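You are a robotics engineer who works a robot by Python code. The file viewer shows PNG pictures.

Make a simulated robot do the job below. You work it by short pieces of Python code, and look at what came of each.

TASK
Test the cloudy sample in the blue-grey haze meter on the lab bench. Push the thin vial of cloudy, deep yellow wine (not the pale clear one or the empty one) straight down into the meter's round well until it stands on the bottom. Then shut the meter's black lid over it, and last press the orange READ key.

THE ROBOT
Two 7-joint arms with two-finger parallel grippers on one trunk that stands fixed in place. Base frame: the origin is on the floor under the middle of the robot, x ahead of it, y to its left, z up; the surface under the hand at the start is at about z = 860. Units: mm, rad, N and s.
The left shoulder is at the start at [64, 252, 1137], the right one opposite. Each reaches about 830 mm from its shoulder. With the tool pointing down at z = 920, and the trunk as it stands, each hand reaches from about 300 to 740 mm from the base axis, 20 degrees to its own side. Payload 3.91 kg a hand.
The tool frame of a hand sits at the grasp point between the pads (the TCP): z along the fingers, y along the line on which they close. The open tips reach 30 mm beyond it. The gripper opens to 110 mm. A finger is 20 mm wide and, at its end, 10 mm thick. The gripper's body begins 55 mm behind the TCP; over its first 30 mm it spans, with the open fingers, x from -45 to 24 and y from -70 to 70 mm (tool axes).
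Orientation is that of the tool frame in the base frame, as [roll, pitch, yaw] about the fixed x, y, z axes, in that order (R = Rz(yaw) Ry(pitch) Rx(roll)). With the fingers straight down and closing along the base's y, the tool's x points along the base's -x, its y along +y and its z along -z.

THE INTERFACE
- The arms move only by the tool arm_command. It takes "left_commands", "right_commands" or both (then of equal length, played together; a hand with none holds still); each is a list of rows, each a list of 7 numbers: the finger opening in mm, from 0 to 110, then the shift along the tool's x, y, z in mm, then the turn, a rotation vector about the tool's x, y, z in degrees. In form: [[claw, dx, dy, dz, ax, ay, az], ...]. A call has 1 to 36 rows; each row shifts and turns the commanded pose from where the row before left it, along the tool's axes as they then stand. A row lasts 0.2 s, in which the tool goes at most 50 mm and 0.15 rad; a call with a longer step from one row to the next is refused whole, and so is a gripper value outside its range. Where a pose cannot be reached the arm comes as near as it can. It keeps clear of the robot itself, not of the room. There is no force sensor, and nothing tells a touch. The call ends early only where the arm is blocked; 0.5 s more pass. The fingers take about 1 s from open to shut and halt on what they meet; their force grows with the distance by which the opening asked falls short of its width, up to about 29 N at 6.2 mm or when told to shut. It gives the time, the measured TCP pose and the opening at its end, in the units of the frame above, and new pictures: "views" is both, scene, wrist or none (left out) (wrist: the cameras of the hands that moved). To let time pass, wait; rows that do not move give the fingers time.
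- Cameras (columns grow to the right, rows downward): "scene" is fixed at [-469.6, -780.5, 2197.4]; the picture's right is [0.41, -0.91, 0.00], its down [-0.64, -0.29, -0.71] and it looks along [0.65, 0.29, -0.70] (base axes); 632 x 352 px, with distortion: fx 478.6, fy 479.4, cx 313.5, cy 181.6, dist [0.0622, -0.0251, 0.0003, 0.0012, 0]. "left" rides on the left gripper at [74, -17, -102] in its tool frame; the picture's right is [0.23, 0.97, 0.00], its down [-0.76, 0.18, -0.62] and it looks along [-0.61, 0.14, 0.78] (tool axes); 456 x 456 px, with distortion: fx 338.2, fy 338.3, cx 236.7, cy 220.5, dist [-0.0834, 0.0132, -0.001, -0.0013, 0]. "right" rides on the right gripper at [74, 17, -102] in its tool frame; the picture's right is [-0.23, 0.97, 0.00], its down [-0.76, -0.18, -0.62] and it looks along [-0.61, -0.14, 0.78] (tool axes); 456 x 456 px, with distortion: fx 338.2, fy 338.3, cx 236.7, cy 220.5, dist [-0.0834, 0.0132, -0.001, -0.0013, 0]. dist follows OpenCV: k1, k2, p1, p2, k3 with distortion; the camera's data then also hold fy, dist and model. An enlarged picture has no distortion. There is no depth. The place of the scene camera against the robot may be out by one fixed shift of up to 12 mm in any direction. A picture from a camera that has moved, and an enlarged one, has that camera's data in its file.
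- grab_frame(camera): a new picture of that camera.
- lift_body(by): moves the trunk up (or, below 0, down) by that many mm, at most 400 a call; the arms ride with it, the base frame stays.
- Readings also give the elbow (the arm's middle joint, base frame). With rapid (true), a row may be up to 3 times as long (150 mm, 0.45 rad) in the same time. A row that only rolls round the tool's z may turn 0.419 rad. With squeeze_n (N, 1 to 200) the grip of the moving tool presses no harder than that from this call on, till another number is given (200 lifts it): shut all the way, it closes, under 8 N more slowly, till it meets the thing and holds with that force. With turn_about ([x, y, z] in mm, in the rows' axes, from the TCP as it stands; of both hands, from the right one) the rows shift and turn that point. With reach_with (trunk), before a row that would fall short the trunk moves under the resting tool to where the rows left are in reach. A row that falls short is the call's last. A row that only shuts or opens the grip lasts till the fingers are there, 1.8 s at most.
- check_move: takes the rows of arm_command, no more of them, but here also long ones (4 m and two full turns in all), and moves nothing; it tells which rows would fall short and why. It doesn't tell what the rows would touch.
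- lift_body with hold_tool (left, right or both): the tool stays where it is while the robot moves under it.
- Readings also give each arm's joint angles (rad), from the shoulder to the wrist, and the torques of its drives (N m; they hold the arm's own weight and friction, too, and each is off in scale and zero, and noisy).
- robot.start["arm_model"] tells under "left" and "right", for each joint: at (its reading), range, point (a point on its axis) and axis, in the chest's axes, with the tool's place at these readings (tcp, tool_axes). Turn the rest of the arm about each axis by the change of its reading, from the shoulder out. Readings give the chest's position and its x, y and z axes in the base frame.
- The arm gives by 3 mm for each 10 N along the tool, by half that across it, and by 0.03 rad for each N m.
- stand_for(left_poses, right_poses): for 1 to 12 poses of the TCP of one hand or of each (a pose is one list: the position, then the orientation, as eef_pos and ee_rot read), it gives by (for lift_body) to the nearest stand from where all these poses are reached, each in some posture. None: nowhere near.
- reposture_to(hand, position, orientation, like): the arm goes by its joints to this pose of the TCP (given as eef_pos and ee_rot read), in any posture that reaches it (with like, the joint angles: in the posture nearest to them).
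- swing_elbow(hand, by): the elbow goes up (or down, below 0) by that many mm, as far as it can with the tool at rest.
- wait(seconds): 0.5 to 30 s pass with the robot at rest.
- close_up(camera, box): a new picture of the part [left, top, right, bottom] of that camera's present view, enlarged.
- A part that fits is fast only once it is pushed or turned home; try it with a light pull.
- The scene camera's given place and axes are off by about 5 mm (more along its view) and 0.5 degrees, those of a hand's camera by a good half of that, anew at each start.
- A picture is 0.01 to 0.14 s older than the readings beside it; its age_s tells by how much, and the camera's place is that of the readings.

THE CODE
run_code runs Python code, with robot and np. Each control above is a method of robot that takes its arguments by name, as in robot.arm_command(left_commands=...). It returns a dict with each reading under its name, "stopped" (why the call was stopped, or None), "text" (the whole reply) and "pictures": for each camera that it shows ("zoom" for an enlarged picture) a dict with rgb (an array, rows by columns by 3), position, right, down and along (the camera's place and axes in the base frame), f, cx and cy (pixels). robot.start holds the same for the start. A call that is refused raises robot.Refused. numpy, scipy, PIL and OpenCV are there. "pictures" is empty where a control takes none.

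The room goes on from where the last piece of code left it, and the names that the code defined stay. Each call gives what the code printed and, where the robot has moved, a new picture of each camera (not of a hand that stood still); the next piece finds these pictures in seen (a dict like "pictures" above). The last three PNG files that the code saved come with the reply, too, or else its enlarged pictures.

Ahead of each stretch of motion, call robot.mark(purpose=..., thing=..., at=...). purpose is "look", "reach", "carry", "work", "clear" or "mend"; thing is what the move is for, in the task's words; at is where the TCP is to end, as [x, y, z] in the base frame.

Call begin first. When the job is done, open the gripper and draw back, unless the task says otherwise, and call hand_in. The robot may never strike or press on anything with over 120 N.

Request:
begin()

```text
The code runs in /workdir/runs/start0.
clock: 0.0
left_eef_pos: [428.6, -51.9, 1248.5]
left_ee_rot: [-3.141, -0.001, -3.139]
left_opening: 110.0
left_joint angles: [2.585, -0.014, -1.349, 1.197, -1.107, 1.936, -1.778]
left_joint torques: [14.77, 5.22, 6.34, -3.67, -0.08, 0.13, 0.02]
left_elbow: [343.9, 219.0, 1314.0]
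right_eef_pos: [394.0, -433.7, 1166.4]
right_ee_rot: [3.14, -0.001, 3.14]
right_opening: 109.8
right_joint angles: [0.401, 2.114, 0.342, 1.838, 2.162, -1.651, 0.407]
right_joint torques: [8.58, 10.86, 8.8, -3.14, -0.02, 0.02, -0.08]
right_elbow: [105.2, -532.7, 1317.8]
trunk travel left (down, up): [-400.0, 114.0]
chest position: [46.9, 0.4, 1145.9]
chest axes: [[0.8926, 0.0, -0.4508], [0.0, 1.0, 0.0], [0.4508, 0.0, 0.8926]]
at 0 s; pictures: scene, right, left
```

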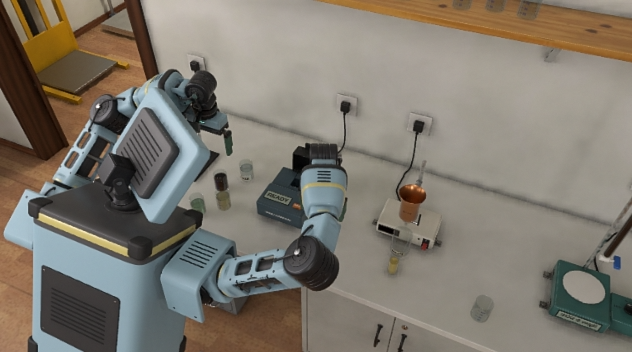

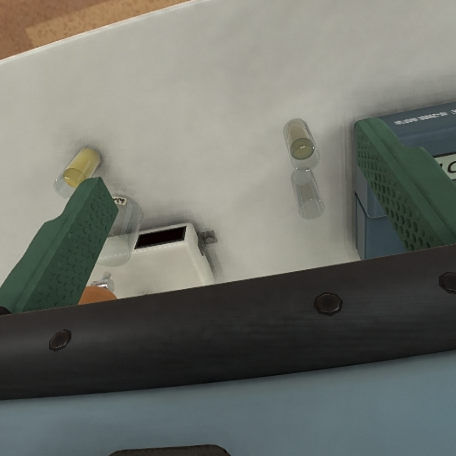

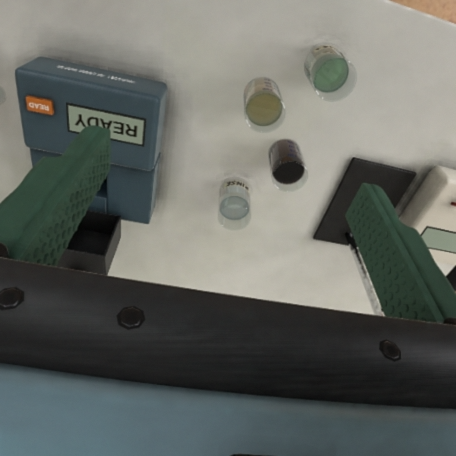

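```python
from PIL import Image
import cv2
print(robot.start.keys())
for k,v in robot.start['pictures'].items():
    print(k,{a:b for a,b in v.items() if a!='rgb'})
print(robot.start['arm_model'])
def save(p,name):
    Image.fromarray(np.asarray(p['rgb']).astype(np.uint8)).save(name)
z1=robot.close_up(camera='scene',box=[230,120,450,300])['pictures']['zoom']
z2=robot.close_up(camera='right',box=[250,90,400,240])['pictures']['zoom']
z3=robot.close_up(camera='right',box=[30,120,180,270])['pictures']['zoom']
print(z1['rgb'].shape,z2['rgb'].shape)
```

```text
dict_keys(['stopped', 'text', 'clock', 'left_eef_pos', 'left_ee_rot', 'left_opening', 'left_joint angles', 'left_joint torques', 'left_elbow', 'right_eef_pos', 'right_ee_rot', 'right_opening', 'right_joint angles', 'right_joint torques', 'right_elbow', 'trunk travel left (down, up)', 'chest position', 'chest axes', 'pictures', 'arm_model'])
scene {'position': array([-469.6, -780.5, 2197.4]), 'right': array([ 0.4076, -0.9132,  0.    ]), 'down': array([-0.6423, -0.2867, -0.7109]), 'along': array([ 0.6491,  0.2897, -0.7033]), 'f': 478.6, 'cx': 313.5, 'cy': 181.6, 'fy': 479.4, 'dist': array([ 0.0622, -0.0251,  0.0003,  0.0012,  0.    ]), 'model': 'radial', 'age_s': 0.065}
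right {'position': array([ 318.8, -416.9, 1268.4]), 'right': array([0.2287, 0.9734, 0.0012]), 'down': array([ 0.7614, -0.1797,  0.6229]), 'along': array([ 0.6066, -0.1416, -0.7823]), 'f': 338.2, 'cx': 236.7, 'cy': 220.5, 'fy': 338.3, 'dist': array([-0.0834,  0.0132, -0.001 , -0.0013,  0.    ]), 'model': 'radial', 'age_s': 0.013}
left {'position': array([ 355.8,  -69.1, 1350.1]), 'right': array([-2.288e-01,  9.735e-01, -9.000e-04]), 'down': array([0.7603, 0.1793, 0.6243]), 'along': array([ 0.6079,  0.1421, -0.7812]), 'f': 338.2, 'cx': 236.7, 'cy': 220.5, 'fy': 338.3, 'dist': array([-0.0834,  0.0132, -0.001 , -0.0013,  0.    ]), 'model': 'radial', 'age_s': 0.025}
{'left': {'at': [2.58536, -0.01379, -1.34949, 1.19799, -1.10619, 1.93574, -1.77867], 'range': [[-1.15192, 2.96706], [-0.40143, 2.56563], [-2.56563, 2.56563], [0.03491, 2.51327], [-2.86234, 2.86234], [-2.00713, 2.00713], [-3.00197, 3.00197]], 'point': [[20.0, 182.0, 0.0], [20.0, 252.0, 0.0], [72.7, 250.6, 84.8], [189.9, 218.2, 285.7], [208.0, 138.6, 348.3], [210.5, -52.2, 433.2], [235.3, -52.2, 384.1]], 'axis': [[0.0, -1.0, 0.0], [-0.8492, 0.0, 0.5281], [-0.528, 0.0138, -0.8491], [0.8269, -0.2196, -0.5177], [-0.0121, 0.9135, -0.4067], [0.8732, 0.2078, 0.4409], [-0.4509, 0.0008, 0.8926]], 'slides': [False, False, False, False, False, False, False], 'tcp': [296.2, -52.3, 263.6], 'tool_axes': [[-0.8926, -0.0015, -0.4509], [-0.001, 1.0, -0.0014], [0.4509, -0.0008, -0.8926]]}, 'right': {'at': [0.4016, 2.11377, 0.34208, 1.83748, 2.16281, -1.65056, 0.40631], 'range': [[-1.15192, 2.96706], [-0.40143, 2.56563], [-2.56563, 2.56563], [0.03491, 2.51327], [-2.86234, 2.86234], [-2.00713, 2.00713], [-3.00197, 3.00197]], 'point': [[20.0, -182.0, 0.0], [20.0, -252.0, 0.0], [-0.2, -337.5, 47.5], [-24.6, -531.7, 177.3], [52.4, -516.5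, 243.7], [215.6, -434.5, 345.0], [240.4, -434.5, 295.9]], 'axis': [[0.0, -1.0, 0.0], [-0.9204, 0.0, -0.3909], [-0.202, -0.8561, 0.4756], [-0.624, 0.4868, 0.6113], [0.7814, 0.3928, 0.4849], [0.3515, -0.9191, 0.178], [0.4516, -0.0001, -0.8922]], 'slides': [False, False, False, False, False, False, False], 'tcp': [301.4, -434.5, 175.5], 'tool_axes': [[-0.8922, 0.0013, -0.4516], [0.0012, 1.0, 0.0006], [0.4516, -0.0001, -0.8922]]}}
(351, 632, 3) (456, 456, 3)
at 0 s; pictures: 002_zoom.png, 003_zoom.png, 004_zoom.png
```

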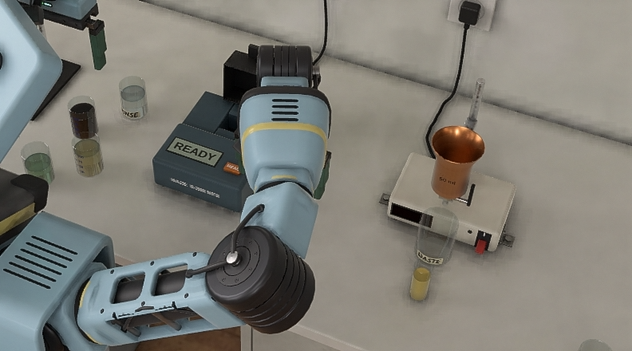

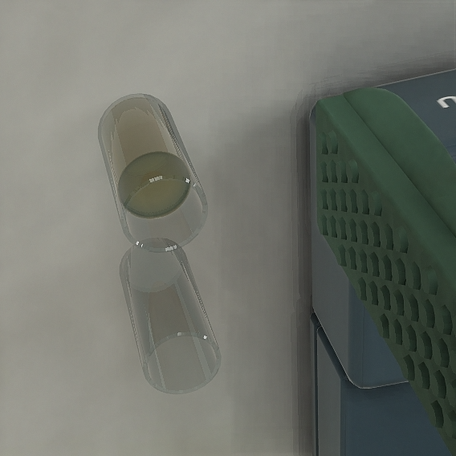

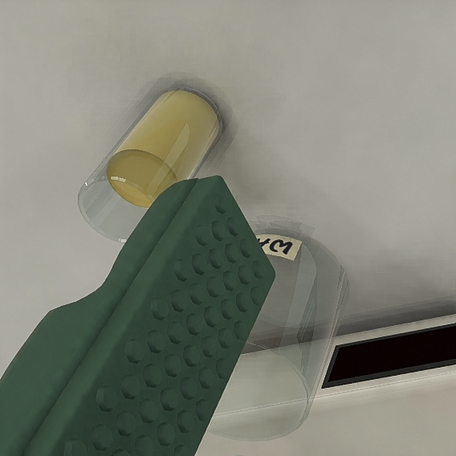

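```python
P0=robot.start['pictures']
zA=robot.close_up(camera='scene',box=[245,130,350,235])['pictures']['zoom']
zB=robot.close_up(camera='left',box=[0,45,230,275])['pictures']['zoom']
zC=robot.close_up(camera='scene',box=[360,225,430,285])['pictures']['zoom']
for z in (zA,zB,zC): print(z['rgb'].shape,{a:b for a,b in z.items() if a!='rgb'})
```

```text
(351, 632, 3) {'position': array([-469.6, -780.5, 2197.4]), 'right': array([ 0.4076, -0.9132,  0.    ]), 'down': array([-0.6423, -0.2867, -0.7109]), 'along': array([ 0.6491,  0.2897, -0.7033]), 'f': 1604.3, 'cx': 369.4, 'cy': 172.4, 'age_s': 0.065}
(456, 456, 3) {'position': array([ 355.8,  -69.1, 1350.1]), 'right': array([-2.288e-01,  9.735e-01, -9.000e-04]), 'down': array([0.7603, 0.1793, 0.6243]), 'along': array([ 0.6079,  0.1421, -0.7812]), 'f': 631.2, 'cx': 468.4, 'cy': 348.4, 'age_s': 0.025}
(351, 632, 3) {'position': array([-469.6, -780.5, 2197.4]), 'right': array([ 0.4076, -0.9132,  0.    ]), 'down': array([-0.6423, -0.2867, -0.7109]), 'along': array([ 0.6491,  0.2897, -0.7033]), 'f': 2814.7, 'cx': -161.1, 'cy': -253.9, 'age_s': 0.065}
at 0 s; pictures: 005_zoom.png, 006_zoom.png, 007_zoom.png
```

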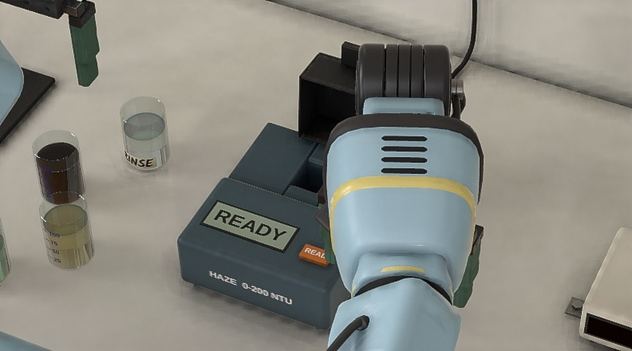

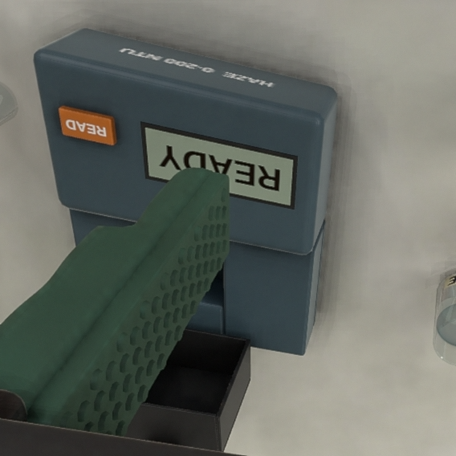

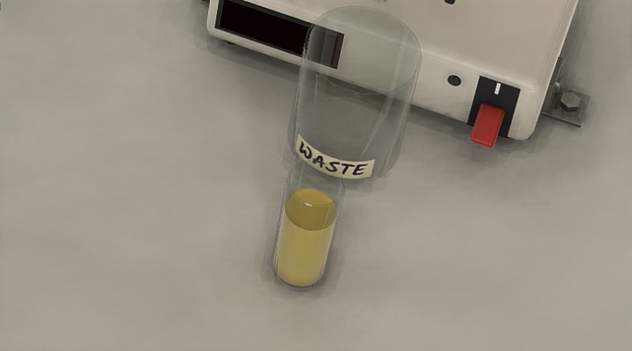

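```python
from scipy.spatial.transform import Rotation as Rot
def ray(p,u,v):
    if 'dist' in p and p.get('dist') is not None:
        K=np.array([[p['f'],0,p['cx']],[0,p.get('fy',p['f']),p['cy']],[0,0,1]])
        x,y=cv2.undistortPoints(np.array([[[u,v]]],float),K,np.array(p['dist'],float))[0,0]
    else:
        x=(u-p['cx'])/p['f'];y=(v-p['cy'])/p['f']
    d=x*np.array(p['right'])+y*np.array(p['down'])+np.array(p['along'])
    return np.array(p['position'],float),d/np.linalg.norm(d)
def onz(p,u,v,z):
    o,d=ray(p,u,v);return o+d*(z-o[2])/d[2]
def tri(*obs):
    A=np.zeros((3,3));b=np.zeros(3);R=[]
    for p,u,v in obs:
        o,d=ray(p,u,v);M=np.eye(3)-np.outer(d,d);A+=M;b+=M@o;R.append((o,M))
    X=np.linalg.solve(A,b)
    return X.round(1),[round(float(np.linalg.norm(M@(X-o))),1) for o,M in R]
def proj(p,X):
    X=np.atleast_2d(np.array(X,float))-np.array(p['position'])
    c=np.stack([X@np.array(p['right']),X@np.array(p['down']),X@np.array(p['along'])],1)
    if 'dist' in p and p.get('dist') is not None:
        K=np.array([[p['f'],0,p['cx']],[0,p.get('fy',p['f']),p['cy']],[0,0,1]])
        return cv2.projectPoints(c,np.zeros(3),np.zeros(3),K,np.array(p['dist'],float))[0][:,0]
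    return np.stack([c[:,0]/c[:,2]*p['f']+p['cx'],c[:,1]/c[:,2]*p['f']+p['cy']],1)
print('liquid top',tri((zC,311,208),(z3,142,179)))
print('vial bottom',tri((zC,301,269),(z3,190,116)))
print('vial top',tri((zC,315,181),(z3,120,203)))
print('beaker top',tri((zC,362,54),(z3,255,385)))
print('READ',tri((zA,316,253),(zB,86,128)))
print('disp corners',tri((zA,217,200),(zB,296,209)),tri((zA,201,224),(zB,298,155)),tri((zA,284,253),(zB,141,122)),tri((zA,299,227),(zB,146,178)))
print('meter corner back-left top',tri((zA,268,123),(zB,305,354)))
print('lid',tri((zA,299,77),(zB,220,452)), tri((zA,299,135),(zB,249,341)))
for z in (860,):
    print(onz(zC,301,269,z),onz(z3,190,116,z), onz(z2,137,125,z),onz(z2,160,270,z))
```

```text
liquid top (array([ 470.1, -643.3,  939.2]), [0.4, 0.4])
vial bottom (array([ 471.4, -644.7,  882.3]), [1.4, 1.4])
vial top (array([ 468.9, -642.1,  962. ]), [1.4, 1.4])
beaker top (array([ 569.9, -639.6,  955.5]), [1.0, 1.0])
READ (array([ 542.9, -268.3,  958.9]), [1.2, 1.2])
disp corners (array([ 568.1, -138.1,  959.9]), [1.0, 1.0]) (array([ 530.2, -139.1,  959.4]), [1.1, 1.1]) (array([ 532.6, -236.2,  955.1]), [1.5, 1.5]) (array([ 569.5, -235.4,  958.1]), [0.8, 0.8])
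meter corner back-left top (array([ 710.3, -126. ,  944.7]), [1.7, 1.7])
lid (array([ 720. , -166. , 1036.8]), [10.2, 10.2]) (array([ 701.6, -170. ,  950.6]), [1.5, 1.5])
[ 485.69098128 -641.99204696  860.        ] [ 481.63174128 -658.84701309  860.        ] [ 507.07858683 -382.36335744  860.        ] [ 582.3726208  -380.46225469  860.        ]
at 0 s; pictures: none, as the robot has not moved
```

```python
zD=robot.close_up(camera='right',box=[326,80,456,210])['pictures']['zoom']
zE=robot.close_up(camera='left',box=[0,50,110,160])['pictures']['zoom']
zF=robot.close_up(camera='left',box=[30,150,170,290])['pictures']['zoom']
```

```text
at 0 s; pictures: 008_zoom.png, 009_zoom.png, 010_zoom.png
```

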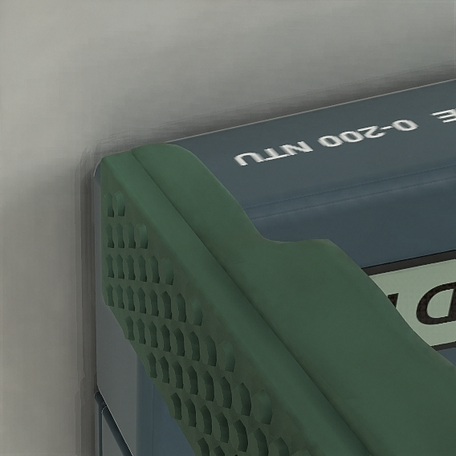

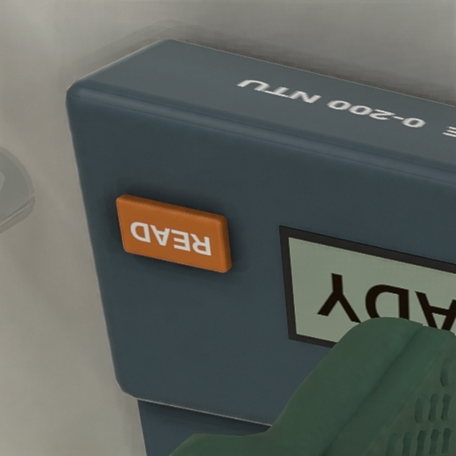

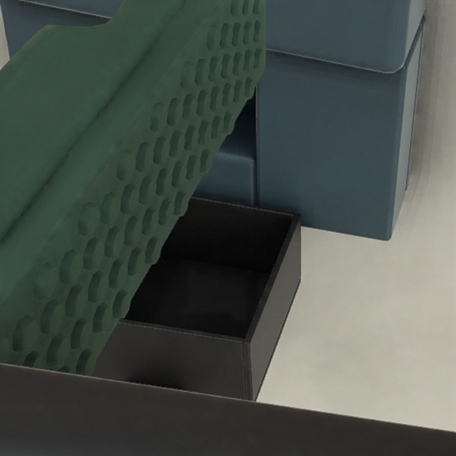

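```python
print('U',tri((zD,245,160),(zE,253,85)), tri((zA,288,301),(zE,253,85)), tri((zA,288,301),(zD,245,160)))
print('first 0',tri((zD,406,125),(zE,412,122)), tri((zA,246,284),(zE,412,122)), tri((zA,246,284),(zD,406,125)))
print('last 0',tri((zD,327,142),(zE,340,105)))
X,_=tri((zD,245,160),(zE,253,85)); print(proj(zA,X))
X,_=tri((zD,406,125),(zE,412,122)); print(proj(zA,X))
zG=robot.close_up(camera='scene',box=[252,185,312,230])['pictures']['zoom']
zH=robot.close_up(camera='scene',box=[265,138,325,200])['pictures']['zoom']
```

```text
U (array([ 511.7, -266.7,  895.1]), [2.1, 2.1]) (array([ 502.8, -255.1,  920. ]), [2.6, 2.6]) (array([ 500.3, -264. ,  916.1]), [10.3, 10.3])
first 0 (array([ 510.6, -214.3,  897.3]), [2.3, 2.3]) (array([ 502.3, -205.5,  923.4]), [1.8, 1.8]) (array([ 515.2, -202.1,  894.4]), [9.9, 9.9])
last 0 (array([ 511.8, -238.9,  894.5]), [2.1, 2.1])
[[304.13856456 312.12514481]]
[[259.43833193 296.21375591]]
at 0 s; pictures: 011_zoom.png, 012_zoom.png
```

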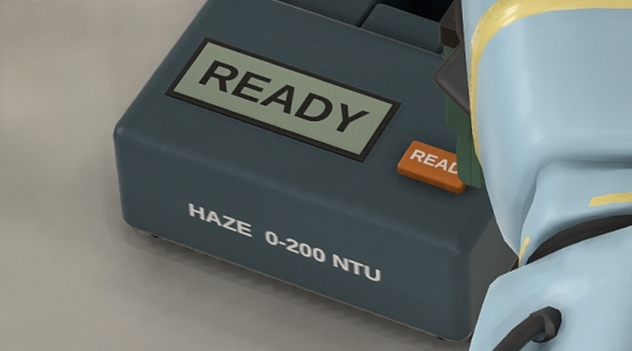

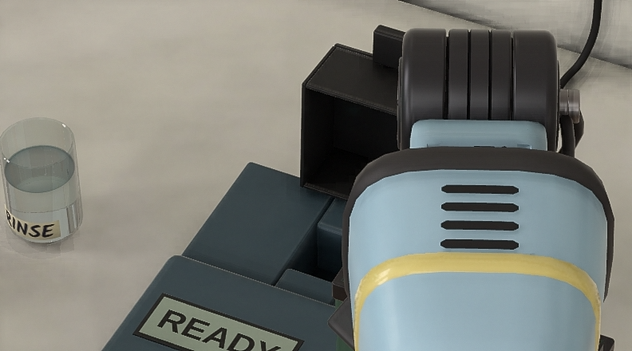

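```python
from scipy.optimize import least_squares
def sh(p,s):
    q=dict(p);q['position']=np.array(p['position'])+s;return q
U,_=tri((zD,245,160),(zE,253,85)); Z0,_=tri((zD,406,125),(zE,412,122)); Z2,_=tri((zD,327,142),(zE,340,105))
r=np.array(zA['right']);d=np.array(zA['down'])
def res(a):
    s=a[0]*r+a[1]*d
    return np.concatenate([proj(sh(zG,s),U)[0]-[373,274],proj(sh(zG,s),Z0)[0]-[271,239],proj(sh(zG,s),Z2)[0]-[319,256]])
a=least_squares(res,[0,0]);print(a.x,a.fun)
S=a.x[0]*r+a.x[1]*d
A_,C_,G_,H_=[sh(z,S) for z in (zA,zC,zG,zH)]
print('liquid top',tri((C_,311,208),(z3,142,179)))
print('vial bottom',tri((C_,301,269),(z3,190,116)))
print('vial top',tri((C_,315,181),(z3,120,203)))
print('beaker top',tri((C_,362,54),(z3,255,385)))
print('READ corners',tri((G_,413,141),(zE,227,269)),tri((G_,397,167),(zE,223,216)))
print('disp corners',tri((G_,206,38),(zB,296,209)),tri((G_,165,95),(zB,298,155)),tri((G_,362,162),(zB,141,122)),tri((G_,401,102),(zB,146,178)))
print('meter corner back-left top',tri((H_,250,162),(zF,389,238)))
print('lid hinge corner',tri((H_,301,186),(zF,299,215)))
print('lid top corner',tri((H_,303,84),(zF,248,340)))
print('slot corner',tri((H_,334,197),(zF,258,206)))
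print('pale',onz(z2,137,125,860),onz(z2,160,270,860))
```

```text
[16.27750131 11.31773988] [ 0.86691591  0.70060887 -1.1897767  -1.2475736   0.31547153  0.54026394]
liquid top (array([ 481.1, -659.7,  915.5]), [0.4, 0.4])
vial bottom (array([ 482.6, -660.7,  856.3]), [0.5, 0.5])
vial top (array([ 479.7, -658.6,  939.2]), [1.1, 1.1])
beaker top (array([ 586.3, -655.8,  931. ]), [1.5, 1.5])
READ corners (array([ 561.8, -264.1,  934.7]), [0.7, 0.7]) (array([ 544.4, -264. ,  933.8]), [0.2, 0.2])
disp corners (array([ 586. , -143.9,  928.6]), [0.3, 0.3]) (array([ 544.1, -144.8,  930.3]), [0.2, 0.2]) (array([ 544.2, -246.9,  930.7]), [1.0, 1.0]) (array([ 584.4, -246.9,  931.2]), [0.6, 0.6])
meter corner back-left top (array([ 735.5, -131.5,  913.2]), [0.1, 0.1])
lid hinge corner (array([ 723.8, -176.9,  919.5]), [1.2, 1.2])
lid top corner (array([ 731.4, -177.3, 1004.8]), [0.4, 0.4])
slot corner (array([ 728.1, -199.4,  913.6]), [0.8, 0.8])
pale [ 507.07858683 -382.36335744  860.        ] [ 582.3726208  -380.46225469  860.        ]
at 0 s; pictures: none, as the robot has not moved
```

```python
R0=np.diag([-1.,1,-1])
def Rt(pitch,yaw=0):
    return Rot.from_euler('z',yaw,degrees=True).as_matrix()@Rot.from_euler('y',-pitch,degrees=True).as_matrix()@R0
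def pose(r,h='right'):
    return np.array(r[h+'_eef_pos'],float),Rot.from_euler('xyz',r[h+'_ee_rot']).as_matrix()
def rows_from(p,R,poses):
    rows=[]
    for q,Q,c in poses:
        rows.append([float(c)]+[float(x) for x in R.T@(np.array(q)-p)]+[float(x) for x in Rot.from_matrix(R.T@Q).as_rotvec(degrees=True)])
        p,R=np.array(q,float),Q
    return rows
def ease(t): return t*t*(3-2*t)
def bez(P,t):
    P=[np.array(x,float) for x in P]
    while len(P)>1: P=[a*(1-t)+b*t for a,b in zip(P,P[1:])]
    return P[0]
def path(ctrl,Ra,Rb,ca,cb,n,rot_end=1.0):
    ts=np.linspace(0,1,400);pts=np.array([bez(ctrl,t) for t in ts])
    s=np.r_[0,np.cumsum(np.linalg.norm(np.diff(pts,axis=0),axis=1))]
    rv=Rot.from_matrix(Ra.T@Rb).as_rotvec();out=[]
    for i in range(1,n+1):
        e=ease(i/n);t=np.interp(e*s[-1],s,ts) if s[-1]>0 else e
        er=ease(min(1,i/n/rot_end))
        out.append((bez(ctrl,t),Ra@Rot.from_rotvec(rv*er).as_matrix(),ca+(cb-ca)*er))
    return out
def eul(R): return list(Rot.from_matrix(R).as_euler('xyz'))
p,R=pose(robot.start)
for yaw in (0,-20,-35):
    Rg=Rt(20,yaw)
    g=np.array([481,-660,945.])
    rows=rows_from(p,R,[(g-70*Rg[:,2],Rg,64),(g,Rg,64),(g+[0,0,130],Rg,30),([675,-215,1050],Rt(20,0),30),([675,-215,945],Rt(20,0),30)])
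    print(yaw,robot.check_move(right_commands=rows)['text'])
print('copper cup',proj(sh(P0['scene'],S),[[670,-650,1050],[700,-650,1020]]))
```

```text
0 right hand would fall short: row 4, 5 (row 4: joint 2 at its end (1 is at the shoulder); short by 18.0 mm and 0.0 rad; another posture of the arm reaches the last pose; with reach_with the robot looks for a place from which the rows are in reach)
-20 right hand would fall short: row 4, 5 (row 4: joint 2 at its end (1 is at the shoulder); short by 18.0 mm and 0.017 rad; another posture of the arm reaches the last pose; with reach_with the robot looks for a place from which the rows are in reach)
-35 right hand would fall short: row 4, 5 (row 4: joint 2 at its end (1 is at the shoulder); short by 19.0 mm and 0.017 rad; another posture of the arm reaches the last pose; with reach_with the robot looks for a place from which the rows are in reach)
copper cup [[413.23142615 192.22578124]
 [414.36212043 192.57057088]]
at 0 s; pictures: scene
```

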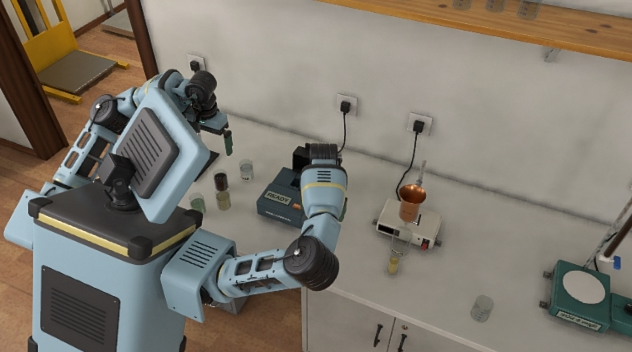

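```python
AM=robot.start['arm_model']
def fk(q,h='right',r=robot.start):
    m=AM[h];T=np.eye(4);pts=[]
    for i in range(7):
        a=np.array(m['axis'][i],float);a/=np.linalg.norm(a);c=np.array(m['point'][i],float)
        pts.append((T@np.r_[c,1])[:3])
        Ri=Rot.from_rotvec(a*(q[i]-m['at'][i])).as_matrix();Ti=np.eye(4);Ti[:3,:3]=Ri;Ti[:3,3]=c-Ri@c;T=T@Ti
    C=np.array(r['chest axes']).T;c0=np.array(r['chest position'])
    return c0+C@(T@np.r_[m['tcp'],1])[:3],C@T[:3,:3]@np.array(m['tool_axes']).T,[c0+C@x for x in pts]
print(fk(robot.start['right_joint angles']))
def ik(pt,Rt_,q0,h='right',w=0.5,r=robot.start):
    rg=np.array(AM[h]['range'])
    def f(q):
        a,B,_=fk(q,h,r);return np.r_[a-pt,300*Rot.from_matrix(B.T@Rt_).as_rotvec(),w*(q-q0)]
    s=least_squares(f,np.clip(q0,rg[:,0]+1e-3,rg[:,1]-1e-3),bounds=(rg[:,0],rg[:,1]))
    return s.x,np.linalg.norm(s.fun[:6])
for pitch in (0,20,30):
  for yaw in (0,20,40,60):
    Rg=Rt(pitch,0)
    rows=rows_from(p,R,[(g-70*Rg[:,2],Rg,64),(g,Rg,64),(g+[0,0,130],Rg,30),([675,-215,1030],Rt(pitch,yaw),30),([675,-215,945],Rt(pitch,yaw),30)])
    print(pitch,yaw,robot.check_move(right_commands=rows)['text'][:150])
```

```text
(array([ 394.96433862, -434.17263168, 1166.4142934 ]), array([[-9.99958876e-01,  1.69212865e-03, -1.13024015e-04],
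       [ 1.65068097e-03,  9.99998623e-01, -1.39369137e-03],
       [ 1.10853533e-04, -1.30047677e-03, -9.99958427e-01]]), [array([  64.752, -181.6  , 1136.884]), array([  64.752, -251.6  , 1136.884]), array([  68.16669178, -337.08812588, 1188.40624078]), array([ 104.98085207, -531.2596182 , 1315.28575332]), array([ 203.66061001, -516.01047669, 1339.74608961]), array([ 394.98124832, -433.92681939, 1356.38855375]), array([ 394.92802934, -433.99799964, 1301.3821255 ])])
0 0 right hand would fall short: row 4, 5 (row 4: joint 2 at its end (1 is at the shoulder); short by 91.0 mm and 0.0 rad; another posture of the arm reac
0 20 right hand would fall short: row 4, 5 (row 4: joint 2 at its end (1 is at the shoulder); short by 91.0 mm and 0.07 rad; another posture of the arm rea
0 40 right hand would fall short: row 4, 5 (row 4: joint 2 at its end (1 is at the shoulder); short by 91.0 mm and 0.122 rad; another posture of the arm re
0 60 right hand would fall short: row 4, 5 (row 4: joint 2 at its end (1 is at the shoulder); short by 91.0 mm and 0.192 rad; another posture of the arm re
20 0 right hand would fall short: row 4, 5 (row 4: joint 2 at its end (1 is at the shoulder); short by 15.0 mm and 0.0 rad; another posture of the arm reac
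20 20 right hand would fall short: row 5 (row 5: joint 2 at its end (1 is at the shoulder); short by 63.0 mm and 0.0 rad; another posture of the arm reaches
20 40 right hand would fall short: row 5 (row 5: joint 2 at its end (1 is at the shoulder); short by 84.0 mm and 0.0 rad; another posture of the arm reaches
20 60 right hand would fall short: row 4, 5 (row 4: joint 2 at its end (1 is at the shoulder); short by 15.0 mm and 0.035 rad; another posture of the arm re
30 0 every row is in reach
30 20 every row is in reach
30 40 every row is in reach
30 60 every row is in reach
at 0 s; pictures: scene
```

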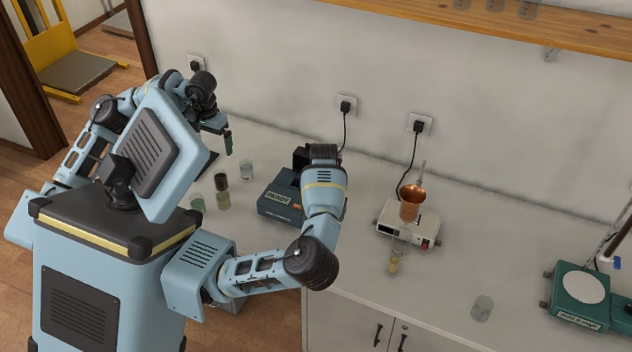

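```python
np.set_printoptions(precision=2,suppress=True,linewidth=150)
q0=np.array(robot.start['right_joint angles'])
rng=np.random.default_rng(0);rg=np.array(AM['right']['range'])
Rg=Rt(25,0);pre=g-80*Rg[:,2]+[0,0,10]
sols=[]
for i in range(80):
    qs=rng.uniform(rg[:,0],rg[:,1]);q,e=ik(pre,Rg,qs,w=0.3)
    if e<1:
        q2,e=ik(pre,Rg,q,w=0.3)
        tr=[fk(q0+(q2-q0)*t) for t in np.linspace(0,1,21)]
        L=sum(np.linalg.norm(a[0]-b[0]) for a,b in zip(tr,tr[1:]))
        sols.append((np.linalg.norm(q2-q0),q2,fk(q2)[2][3],L))
sols.sort(key=lambda x:x[0])
for s in sols[:40]:print(round(s[0],2),s[1],s[2].round(),round(s[3]))
```

```text
1.22 [ 0.17  1.45  0.62  1.49  1.49 -1.45 -0.15] [  82. -584. 1109.] 285
1.28 [ 0.49  1.36  0.43  1.49  1.38 -1.56 -0.17] [  93. -580. 1081.] 284
1.39 [ 0.5   2.04 -0.42  1.49  2.24 -0.85 -0.35] [  87. -554. 1276.] 279
1.39 [-0.18  1.49  0.92  1.49  1.55 -1.4  -0.15] [  77. -585. 1123.] 296
1.44 [ 0.66  1.27  0.39  1.49  1.26 -1.67 -0.2 ] [ 109. -573. 1055.] 289
1.49 [-0.31  1.5   1.03  1.49  1.56 -1.39 -0.15] [  76. -585. 1127.] 302
1.53 [ 0.72  1.22  0.39  1.49  1.2  -1.73 -0.21] [ 118. -568. 1042.] 293
1.54 [-0.36  1.5   1.08  1.49  1.56 -1.38 -0.15] [  76. -585. 1128.] 304
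1.6 [ 1.18  1.69 -0.63  1.49  1.72 -1.23 -0.16] [  69. -584. 1169.] 283
1.97 [-0.78  1.51  1.46  1.49  1.6  -1.35 -0.15] [  74. -586. 1137.] 330
2.06 [ 1.6   1.65 -0.98  1.49  1.66 -1.29 -0.15] [  71. -585. 1152.] 298
2.11 [ 1.    0.94  0.5   1.49  0.82 -2.   -0.39] [ 180. -530.  992.] 329
2.12 [ 1.    0.94  0.5   1.49  0.81 -2.01 -0.4 ] [ 182. -528.  991.] 330
2.38 [ 1.87  1.64 -1.23  1.49  1.63 -1.32 -0.15] [  72. -586. 1146.] 311
2.4 [-1.15  1.51  1.81  1.49  1.62 -1.32 -0.15] [  73. -586. 1144.] 356
2.46 [ 1.93  1.64 -1.28  1.49  1.63 -1.32 -0.15] [  72. -586. 1145.] 314
2.57 [ 2.02  1.64 -1.36  1.49  1.62 -1.33 -0.15] [  73. -586. 1143.] 318
3.35 [ 2.63  1.64 -1.93  1.49  1.58 -1.37 -0.15] [  75. -586. 1131.] 355
3.39 [ 2.67  1.64 -1.96  1.49  1.57 -1.37 -0.15] [  75. -586. 1131.] 357
3.48 [-0.02  2.57 -0.78  1.49  0.53  0.72  1.84] [ 210. -451. 1363.] 418
3.48 [-0.02  2.57 -0.78  1.49  0.53  0.72  1.84] [ 210. -451. 1363.] 418
3.48 [-0.02  2.57 -0.78  1.49  0.53  0.72  1.84] [ 210. -451. 1363.] 418
3.48 [-0.02  2.57 -0.78  1.49  0.53  0.72  1.84] [ 210. -451. 1363.] 418
3.48 [-0.02  2.57 -0.78  1.49  0.53  0.72  1.84] [ 210. -451. 1363.] 418
3.63 [ 0.08  2.47 -0.69  1.49  0.23  0.67  2.04] [ 179. -474. 1359.] 442
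3.68 [ 0.11  2.45 -0.68  1.49  0.17  0.66  2.09] [ 173. -478. 1357.] 448
3.83 [ 0.17  2.38 -0.62  1.49 -0.04  0.65  2.23] [ 155. -493. 1350.] 469
3.89 [ 0.19  2.36 -0.61  1.49 -0.11  0.66  2.28] [ 149. -498. 1347.] 477
4.52 [2.31 0.22 1.63 1.49 1.73 1.54 1.43] [ 373. -352. 1220.] 1798
4.52 [2.21 0.21 1.54 1.49 1.83 1.63 1.45] [ 379. -352. 1193.] 1744
4.52 [2.47 0.24 1.78 1.49 1.56 1.36 1.42] [ 355. -358. 1263.] 1893
4.53 [2.14 0.22 1.47 1.49 1.92 1.71 1.48] [ 381. -353. 1171.] 1701
4.53 [2.1  0.22 1.44 1.49 1.96 1.74 1.49] [ 382. -354. 1160.] 1679
4.53 [2.55 0.26 1.85 1.49 1.47 1.28 1.42] [ 343. -364. 1284.] 1943
4.54 [2.04 0.23 1.39 1.49 2.03 1.8  1.52] [ 382. -357. 1144.] 1647
4.57 [2.7  0.31 1.99 1.49 1.29 1.12 1.46] [ 316. -379. 1317.] 2037
4.59 [1.81 0.3  1.17 1.49 2.33 2.01 1.67] [ 369. -376. 1078.] 1517
4.66 [ 0.49  2.06 -0.43  1.49 -0.86  0.84  2.77] [  89. -552. 1281.] 583
4.73 [2.97 0.46 2.23 1.49 0.87 0.84 1.63] [ 252. -420. 1356.] 2221
4.73 [2.97 0.46 2.23 1.49 0.87 0.84 1.63] [ 252. -420. 1356.] 2221
at 0 s; pictures: none, as the robot has not moved
```

```python
for pitch,yaw in ((30,0),(30,-15),(28,0),(25,0),(32,0)):
    Rg=Rt(pitch,yaw);Rw=Rt(pitch,0)
    g=np.array([472,-660,947.]);pre=g-75*Rg[:,2]
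    ps=path([p,[400,-600,1110],pre],R,Rg,110,64,10)
    chain=ps+[(g,Rg,64),(g+[0,0,80],Rg,30),([600,-400,1050],Rw,30),([672,-215,1030],Rw,30),([672,-215,950],Rw,30),([672,-215,1080],Rw,30),([775,-215,1080],Rw,30),([775,-215,1030],Rw,30),([650,-215,1000],Rw,30),([545,-278,970],Rw,30)]
    print(pitch,yaw,robot.check_move(right_commands=rows_from(p,R,chain))['text'][:250])
    q=q0.copy();pp,RR=p,R
    out=[]
    for a,B,c in chain:
        a=np.array(a,float)
        for t in np.linspace(0,1,6)[1:]:
            q,e=ik(pp+(a-pp)*t,RR@Rot.from_rotvec(t*Rot.from_matrix(RR.T@B).as_rotvec()).as_matrix(),q)
        pp,RR=a,B;out.append(np.r_[q,e])
    if (pitch,yaw)==(30,0):print(np.array(out))
```

```text
30 0 every row is in reach
[[ 0.42  2.09  0.33  1.84  2.14 -1.65  0.4   0.  ]
 [ 0.47  2.03  0.29  1.84  2.07 -1.65  0.37  0.  ]
 [ 0.55  1.93  0.22  1.83  1.97 -1.65  0.32  0.  ]
 [ 0.7   1.8   0.12  1.81  1.84 -1.67  0.26  0.  ]
 [ 1.01  1.75 -0.22  1.77  1.76 -1.6   0.16  0.  ]
 [ 1.11  1.82 -0.47  1.72  1.78 -1.39  0.04  0.  ]
 [ 1.15  1.84 -0.62  1.67  1.81 -1.22 -0.06  0.  ]
 [ 1.17  1.83 -0.72  1.62  1.83 -1.09 -0.13  0.  ]
 [ 1.18  1.82 -0.78  1.59  1.85 -1.01 -0.18  0.  ]
 [ 1.18  1.81 -0.8   1.58  1.86 -0.98 -0.2   0.  ]
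 [ 1.13  1.64 -0.81  1.47  1.73 -0.92 -0.19  0.  ]
 [ 1.23  1.63 -0.65  1.46  1.69 -1.17 -0.16  0.  ]
 [ 1.62  0.99 -0.74  1.69  1.11 -1.6   0.48  0.  ]
 [ 1.75  0.51 -0.93  1.46  0.88 -1.63  0.7   0.  ]
 [ 1.62  0.54 -0.97  1.48  0.8  -1.5   0.72  0.  ]
 [ 1.85  0.49 -0.91  1.42  0.91 -1.7   0.67  0.  ]
 [ 2.03  0.2  -0.95  0.65  0.87 -1.43  0.34  0.  ]
 [ 1.93  0.23 -0.96  0.73  0.85 -1.38  0.38  0.  ]
 [ 1.68  0.57 -0.94  1.58  0.86 -1.62  0.76  0.  ]
 [ 1.46  0.91 -0.86  2.04  0.93 -1.61  0.88  0.  ]]
30 -15 every row is in reach
28 0 every row is in reach
25 0 every row is in reach
32 0 every row is in reach
at 0 s; pictures: scene
```

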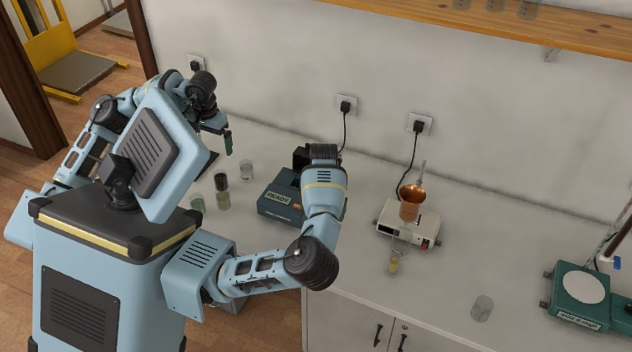

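```python
Rg=Rt(30,0);g=np.array([472,-660,947.]);pre=g-75*Rg[:,2]
cur={'p':p.copy(),'R':R.copy()}
def go(poses,**kw):
    rows=rows_from(cur['p'],cur['R'],poses)
    r=robot.arm_command(right_commands=rows,**kw)
    a,B=pose(r)
    print('stopped',r['stopped'],'pos',a,'aim',np.array(poses[-1][0]),'rot err',Rot.from_matrix(poses[-1][1].T@B).as_rotvec(degrees=True),'open',r['right_opening'],'t',r['clock'])
    print('q',r['right_joint angles'],'tau',r['right_joint torques'],'chest',r['chest position'])
    if r['stopped']: cur['p'],cur['R']=a,B; print(r['text'])
    else: cur['p'],cur['R']=np.array(poses[-1][0],float),poses[-1][1]
    return r
robot.mark(purpose='reach',thing='thin vial of cloudy, deep yellow wine',at=[float(x) for x in pre])
r1=go(path([p,[400,-600,1110],pre],R,Rg,110,64,10),views='both')
P1=r1['pictures']
```

```text
stopped None pos [ 433.9 -660.5 1013. ] aim [ 434.5  -660.   1011.95] rot err [-0.07 -0.02 -0.28] open 64.0 t 2.9
q [1.194, 1.806, -0.82, 1.574, 1.847, -0.979, -0.206] tau [6.58, 12.06, 10.93, -1.04, 0.11, 0.36, -0.1] chest [45.0, 0.2, 1148.3]
at 3 s; pictures: scene, right
```

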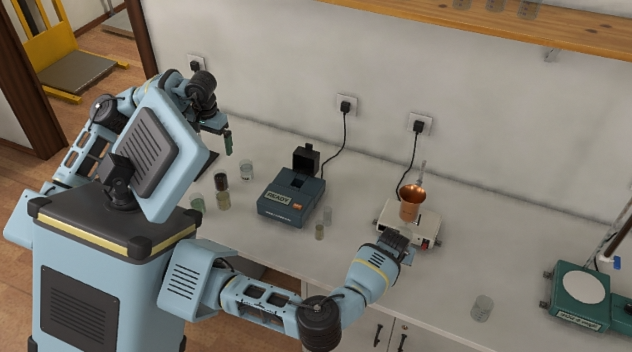

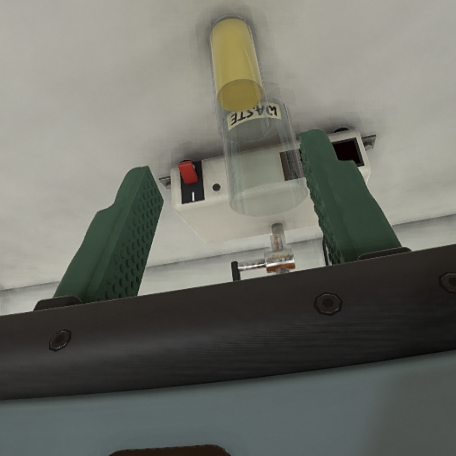

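```python
v1=robot.close_up(camera='right',box=[165,5,305,145])['pictures']['zoom']
m1=robot.close_up(camera='scene',box=[260,138,350,200])['pictures']['zoom']
m2=robot.close_up(camera='scene',box=[255,180,350,245])['pictures']['zoom']
for z in (v1,m1,m2): print({a:b for a,b in z.items() if a!='rgb'})
```

```text
{'position': array([ 317.9, -643.9, 1064.6]), 'right': array([0.19, 0.97, 0.11]), 'down': array([ 0.35, -0.17,  0.92]), 'along': array([ 0.92, -0.14, -0.37]), 'f': 1044.4, 'cx': 232.5, 'cy': 689.8, 'age_s': 0.035}
{'position': array([-469.6, -780.5, 2197.4]), 'right': array([ 0.41, -0.91,  0.  ]), 'down': array([-0.64, -0.29, -0.71]), 'along': array([ 0.65,  0.29, -0.7 ]), 'f': 2717.2, 'cx': 364.0, 'cy': 246.7, 'age_s': 0.053}
{'position': array([-469.6, -780.5, 2197.4]), 'right': array([ 0.41, -0.91,  0.  ]), 'down': array([-0.64, -0.29, -0.71]), 'along': array([ 0.65,  0.29, -0.7 ]), 'f': 2593.0, 'cx': 375.4, 'cy': 8.4, 'age_s': 0.053}
at 3 s; pictures: 038_zoom.png, 039_zoom.png, 040_zoom.png
```

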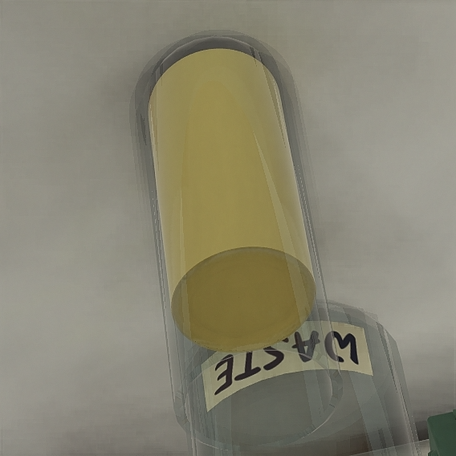

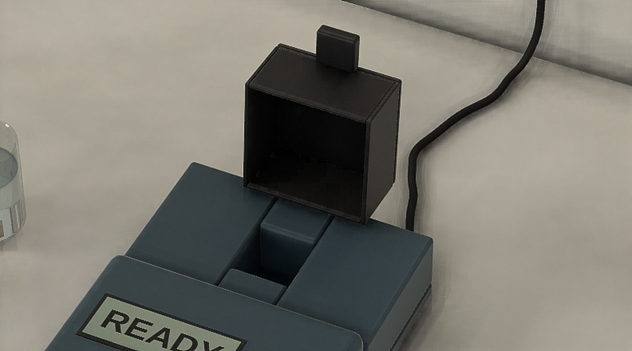

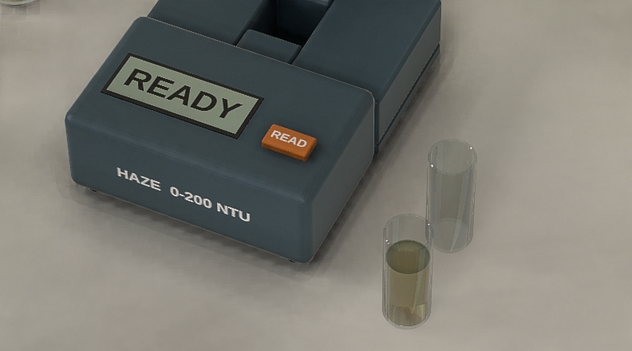

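```python
m3=robot.close_up(camera='scene',box=[280,168,312,196])['pictures']['zoom']
def bright(z,gam=0.5,sc=2,box=None):
    im=np.asarray(z['rgb']).astype(float)/255
    im=(np.clip(im,0,1)**gam*255).astype(np.uint8)
    I=Image.fromarray(im)
    if box: I=I.crop(box)
    return I.resize((int(I.width*sc),int(I.height*sc)),Image.LANCZOS)
bright(m3,0.45,1.6).save('well.png')
bright(m1,0.5,3,(180,10,450,320)).save('lid.png')
M1,M2,M3=[sh(z,S) for z in (m1,m2,m3)]
print('liquid top',tri((v1,243,298),(z3,142,179)),tri((v1,243,298),(C_,311,208)))
X,_=tri((v1,243,298),(z3,142,179))
print('liq diam',np.linalg.norm(onz(v1,171,305,X[2])-onz(v1,316,291,X[2])))
for z in (935,940,945): print(z,onz(v1,259,391,z),np.linalg.norm(onz(v1,176,400,z)-onz(v1,342,384,z)))
for z in (855,860,865): print(z,onz(v1,213,91,z))
for n,(u,v) in dict(bl=(260,222),br=(312,243),fl=(232,268),fr=(287,289),cl=(193,162),cr=(433,237),sl=(277,197),sr=(335,216)).items(): print(n,onz(M1,u,v,913.4))
```

```text
liquid top (array([ 479.5, -657.2,  918.6]), [0.6, 0.6]) (array([ 483.1, -658.2,  913.5]), [1.4, 1.4])
liq diam 28.48052150893539
935 [ 486.51 -656.97  935.  ] 32.83591095801636
940 [ 480.01 -656.46  940.  ] 31.569093405623754
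945 [ 473.5  -655.96  945.  ] 30.302275853231258
855 [ 483.99 -657.01  855.  ]
860 [ 480.03 -656.7   860.  ]
865 [ 476.07 -656.39  865.  ]
bl [ 700.43 -199.38  913.4 ]
br [ 696.43 -239.84  913.4 ]
fl [ 653.43 -201.35  913.4 ]
fr [ 650.65 -242.92  913.4 ]
cl [ 735.15 -131.53  913.4 ]
cr [ 734.67 -311.48  913.4 ]
sl [ 727.16 -199.39  913.4 ]
sr [ 726.33 -243.12  913.4 ]
at 3 s; pictures: well.png, lid.png
```

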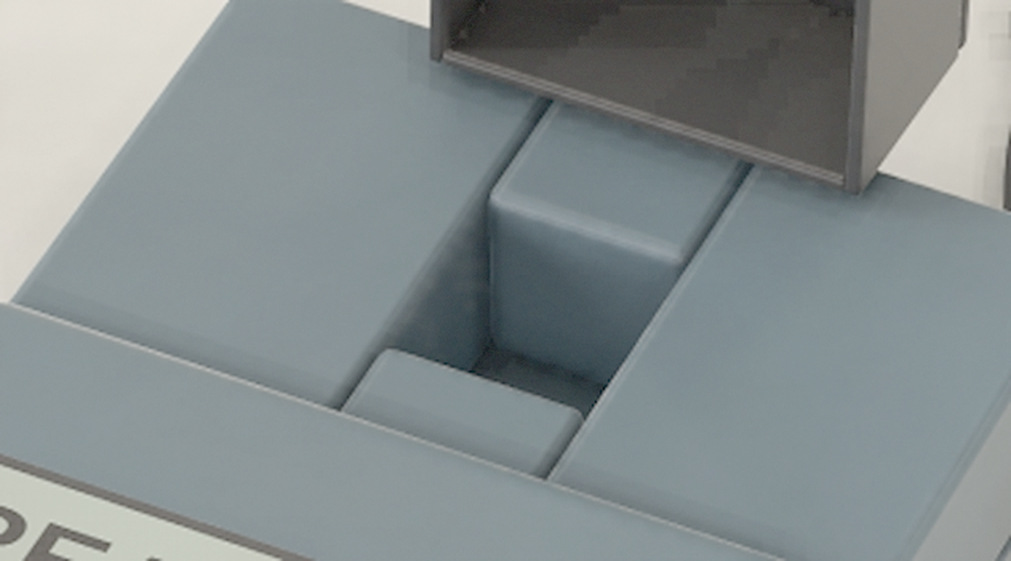

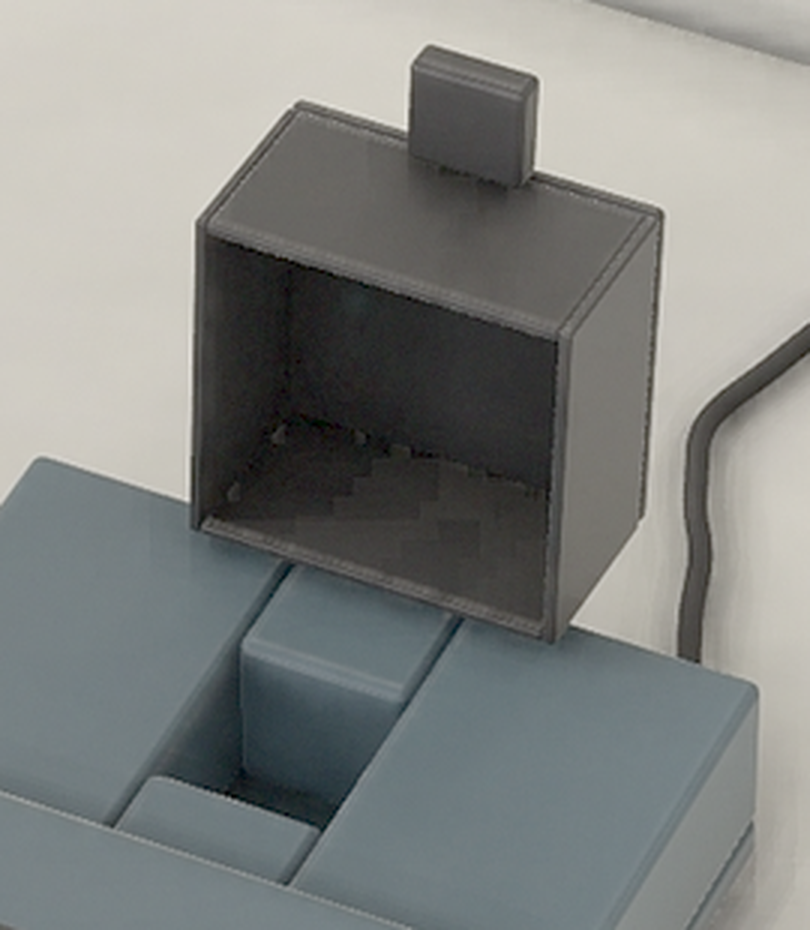

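```python
top=onz(M3,492/1.6,197/1.6,913.4);print(top)
for z in (880,875,870,865): print(z,proj(M3,[top[0],top[1],z])*1.6)
for n,(u,v) in dict(bl=(492,197),br=(680,263),fl=(388,349),fr=(582,412)).items(): print(n,onz(M3,u/1.6,v/1.6,913.4))
f1=robot.close_up(camera='right',box=[80,100,380,320])['pictures']['zoom']
a,B=pose(r1)
im=np.asarray(f1['rgb']).astype(np.uint8).copy();im=cv2.resize(im,None,fx=2,fy=2,interpolation=cv2.INTER_CUBIC)
for sy in (-1,1):
    pts=[a+B@np.array([x,sy*32,z]) for x,z in ((10,-10),(10,30),(-10,30),(-10,-10))]
    uv=(proj(f1,pts)+0.5)*2-0.5
    cv2.polylines(im,[uv.round().astype(np.int32)],False,(255,0,0),1)
Image.fromarray(im).save('f.png')
```

```text
[ 697.76 -201.31  913.4 ]
880 [[496.74 321.07]]
875 [[497.42 339.37]]
870 [[498.1  357.61]]
865 [[498.77 375.77]]
bl [ 697.76 -201.31  913.4 ]
br [ 696.11 -241.51  913.4 ]
fl [ 652.98 -201.16  913.4 ]
fr [ 652.83 -241.41  913.4 ]
at 3 s; pictures: f.png
```

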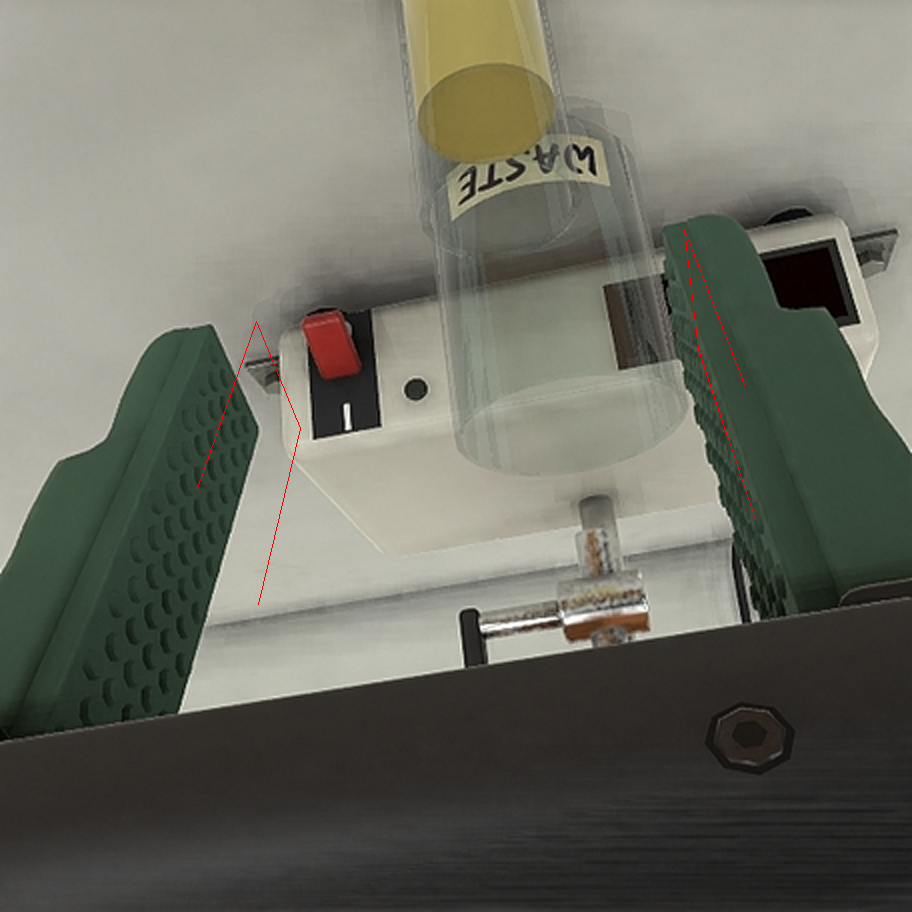

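```python
def corr(z,Rtool,c):
    q=dict(z);Q=Rtool@Rot.from_rotvec(c[3:6],degrees=True).as_matrix()@Rtool.T
    q['position']=np.array(z['position'])+Rtool@c[:3]
    for k in ('right','down','along'):q[k]=Q@np.array(z[k])
    return q
a0,B0=pose(robot.start);a1,B1=pose(r1)
def h(u):return (u+0.5)/2-0.5
fobs=[(z3,a0,B0,109.8,-1,1,220,177),(z3,a0,B0,109.8,-1,-1,275,270),(z2,a0,B0,109.8,1,1,311,108),(z2,a0,B0,109.8,1,-1,318,232),
      (f1,a1,B1,64,-1,1,h(212),h(326)),(f1,a1,B1,64,-1,-1,h(258),h(432)),(f1,a1,B1,64,1,1,h(663),h(228))]
def res(x):
    c=x[:6];w,zt,dy=x[6:9];L=x[9:12];out=[]
    for z,a,B,op,sy,sx,u,v in fobs:
        X=a+B@np.array([sx*w,sy*(op/2+dy),zt]);out+=list((proj(corr(z,B,c),X)[0]-[u,v])/z['f']*150/0.5)
    for z,B,u,v in ((v1,B1,243,298),(z3,B0,142,179)):
        out+=list((proj(corr(z,B,c),L)[0]-[u,v])/z['f']*300/0.7)
    return np.r_[out,c[:3]/3,c[3:]/0.3,(w-10)/1,(zt-30)/1,dy/1.5]
s=least_squares(res,np.r_[np.zeros(6),10,30,0,480,-657,918]);print(s.x);print(s.fun)
CC=s.x[:6]
V1=corr(v1,B1,CC)
for z in (938,940,942): print(z,onz(V1,259,391,z))
for z in (858,860,862): print(z,onz(V1,213,91,z))
```

```text
[  -2.31    4.24    1.6    -0.08   -0.01   -0.18    9.63   29.84    1.37  482.87 -652.12  917.24]
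[ 0.74  0.62  0.62  1.94  1.09  0.53 -0.76 -0.22 -0.61 -0.93 -0.41 -1.54 -0.44 -0.35 -0.01  0.02  0.02 -0.05 -0.77  1.41  0.53 -0.26 -0.03 -0.62
 -0.37 -0.16  0.92]
938 [ 485.19 -651.87  938.  ]
940 [ 482.58 -651.68  940.  ]
942 [ 479.98 -651.48  942.  ]
858 [ 484.31 -652.08  858.  ]
860 [ 482.72 -651.96  860.  ]
862 [ 481.13 -651.84  862.  ]
at 3 s; pictures: none, as the robot has not moved
```

```python
g=np.array([473.7,-652,944.])
robot.mark(purpose='reach',thing='thin vial of cloudy, deep yellow wine',at=[float(x) for x in g])
ps=path([cur['p'],g-40*Rg[:,2],g],Rg,Rg,64,52,6)
r2=go(ps+[(g,Rg,0)],squeeze_n=20,views='both')
v2=robot.close_up(camera='right',box=[130,50,350,270])['pictures']['zoom']
```

```text
stopped None pos [ 474.1 -653.   942.9] aim [ 473.7 -652.   944. ] rot err [-0.1   0.03  0.08] open 31.4 t 5.4
q [1.134, 1.627, -0.813, 1.487, 1.707, -0.915, -0.157] tau [8.22, 13.23, 10.42, -0.24, -0.01, 0.46, -0.04] chest [45.0, 0.2, 1148.3]
at 5 s; pictures: scene, right, 044_zoom.png
```

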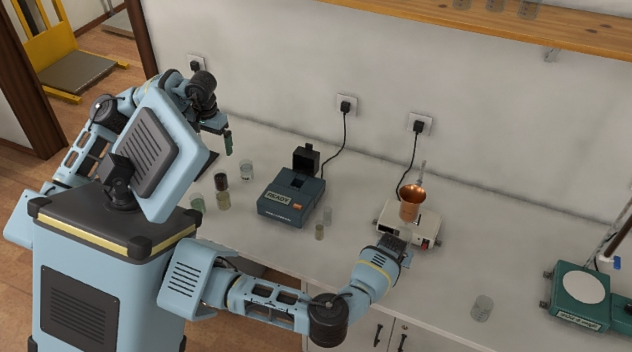

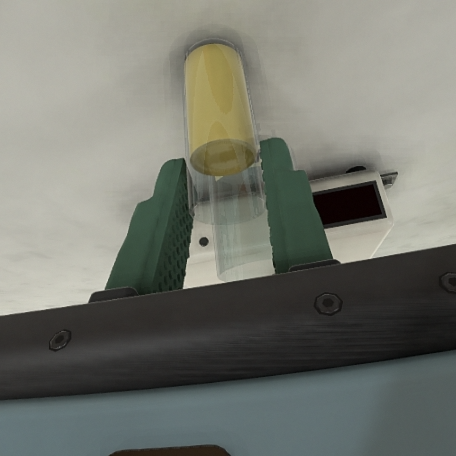

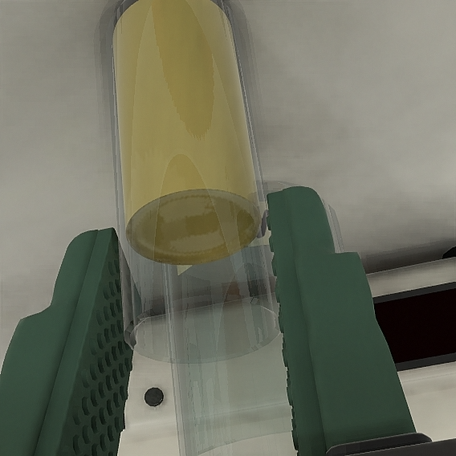

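```python
a2,B2=pose(r2)
v2b=robot.close_up(camera='right',box=[115,20,335,240])['pictures']['zoom']
V2=corr(v2b,B2,CC)
def circ(c,r,n=60):
    t=np.linspace(0,2*np.pi,n);return np.array(c)+np.stack([r*np.cos(t),r*np.sin(t),0*t],1)
def overlay(z,curves,name,sc=2,gam=1.0):
    im=(np.clip(np.asarray(z['rgb'])/255.,0,1)**gam*255).astype(np.uint8);im=cv2.resize(im,None,fx=sc,fy=sc,interpolation=cv2.INTER_CUBIC)
    for c in curves:
        uv=(proj(z,c)+0.5)*sc-0.5
        cv2.polylines(im,[(uv*16).round().astype(np.int32)],False,(255,0,0),1,cv2.LINE_AA,4)
    Image.fromarray(im).save(name)
overlay(V2,[circ([482.7,-652.5,860],16),circ([482.7,-652.5,917.2],14.2),circ([482.7,-652.5,940],16)],'o.png')
l1=robot.close_up(camera='left',box=[50,105,150,205])['pictures']['zoom']
l2=robot.close_up(camera='left',box=[320,160,420,260])['pictures']['zoom']
save(l1,'l1.png');save(l2,'l2.png')
```

```text
at 5 s; pictures: o.png, l1.png, l2.png
```

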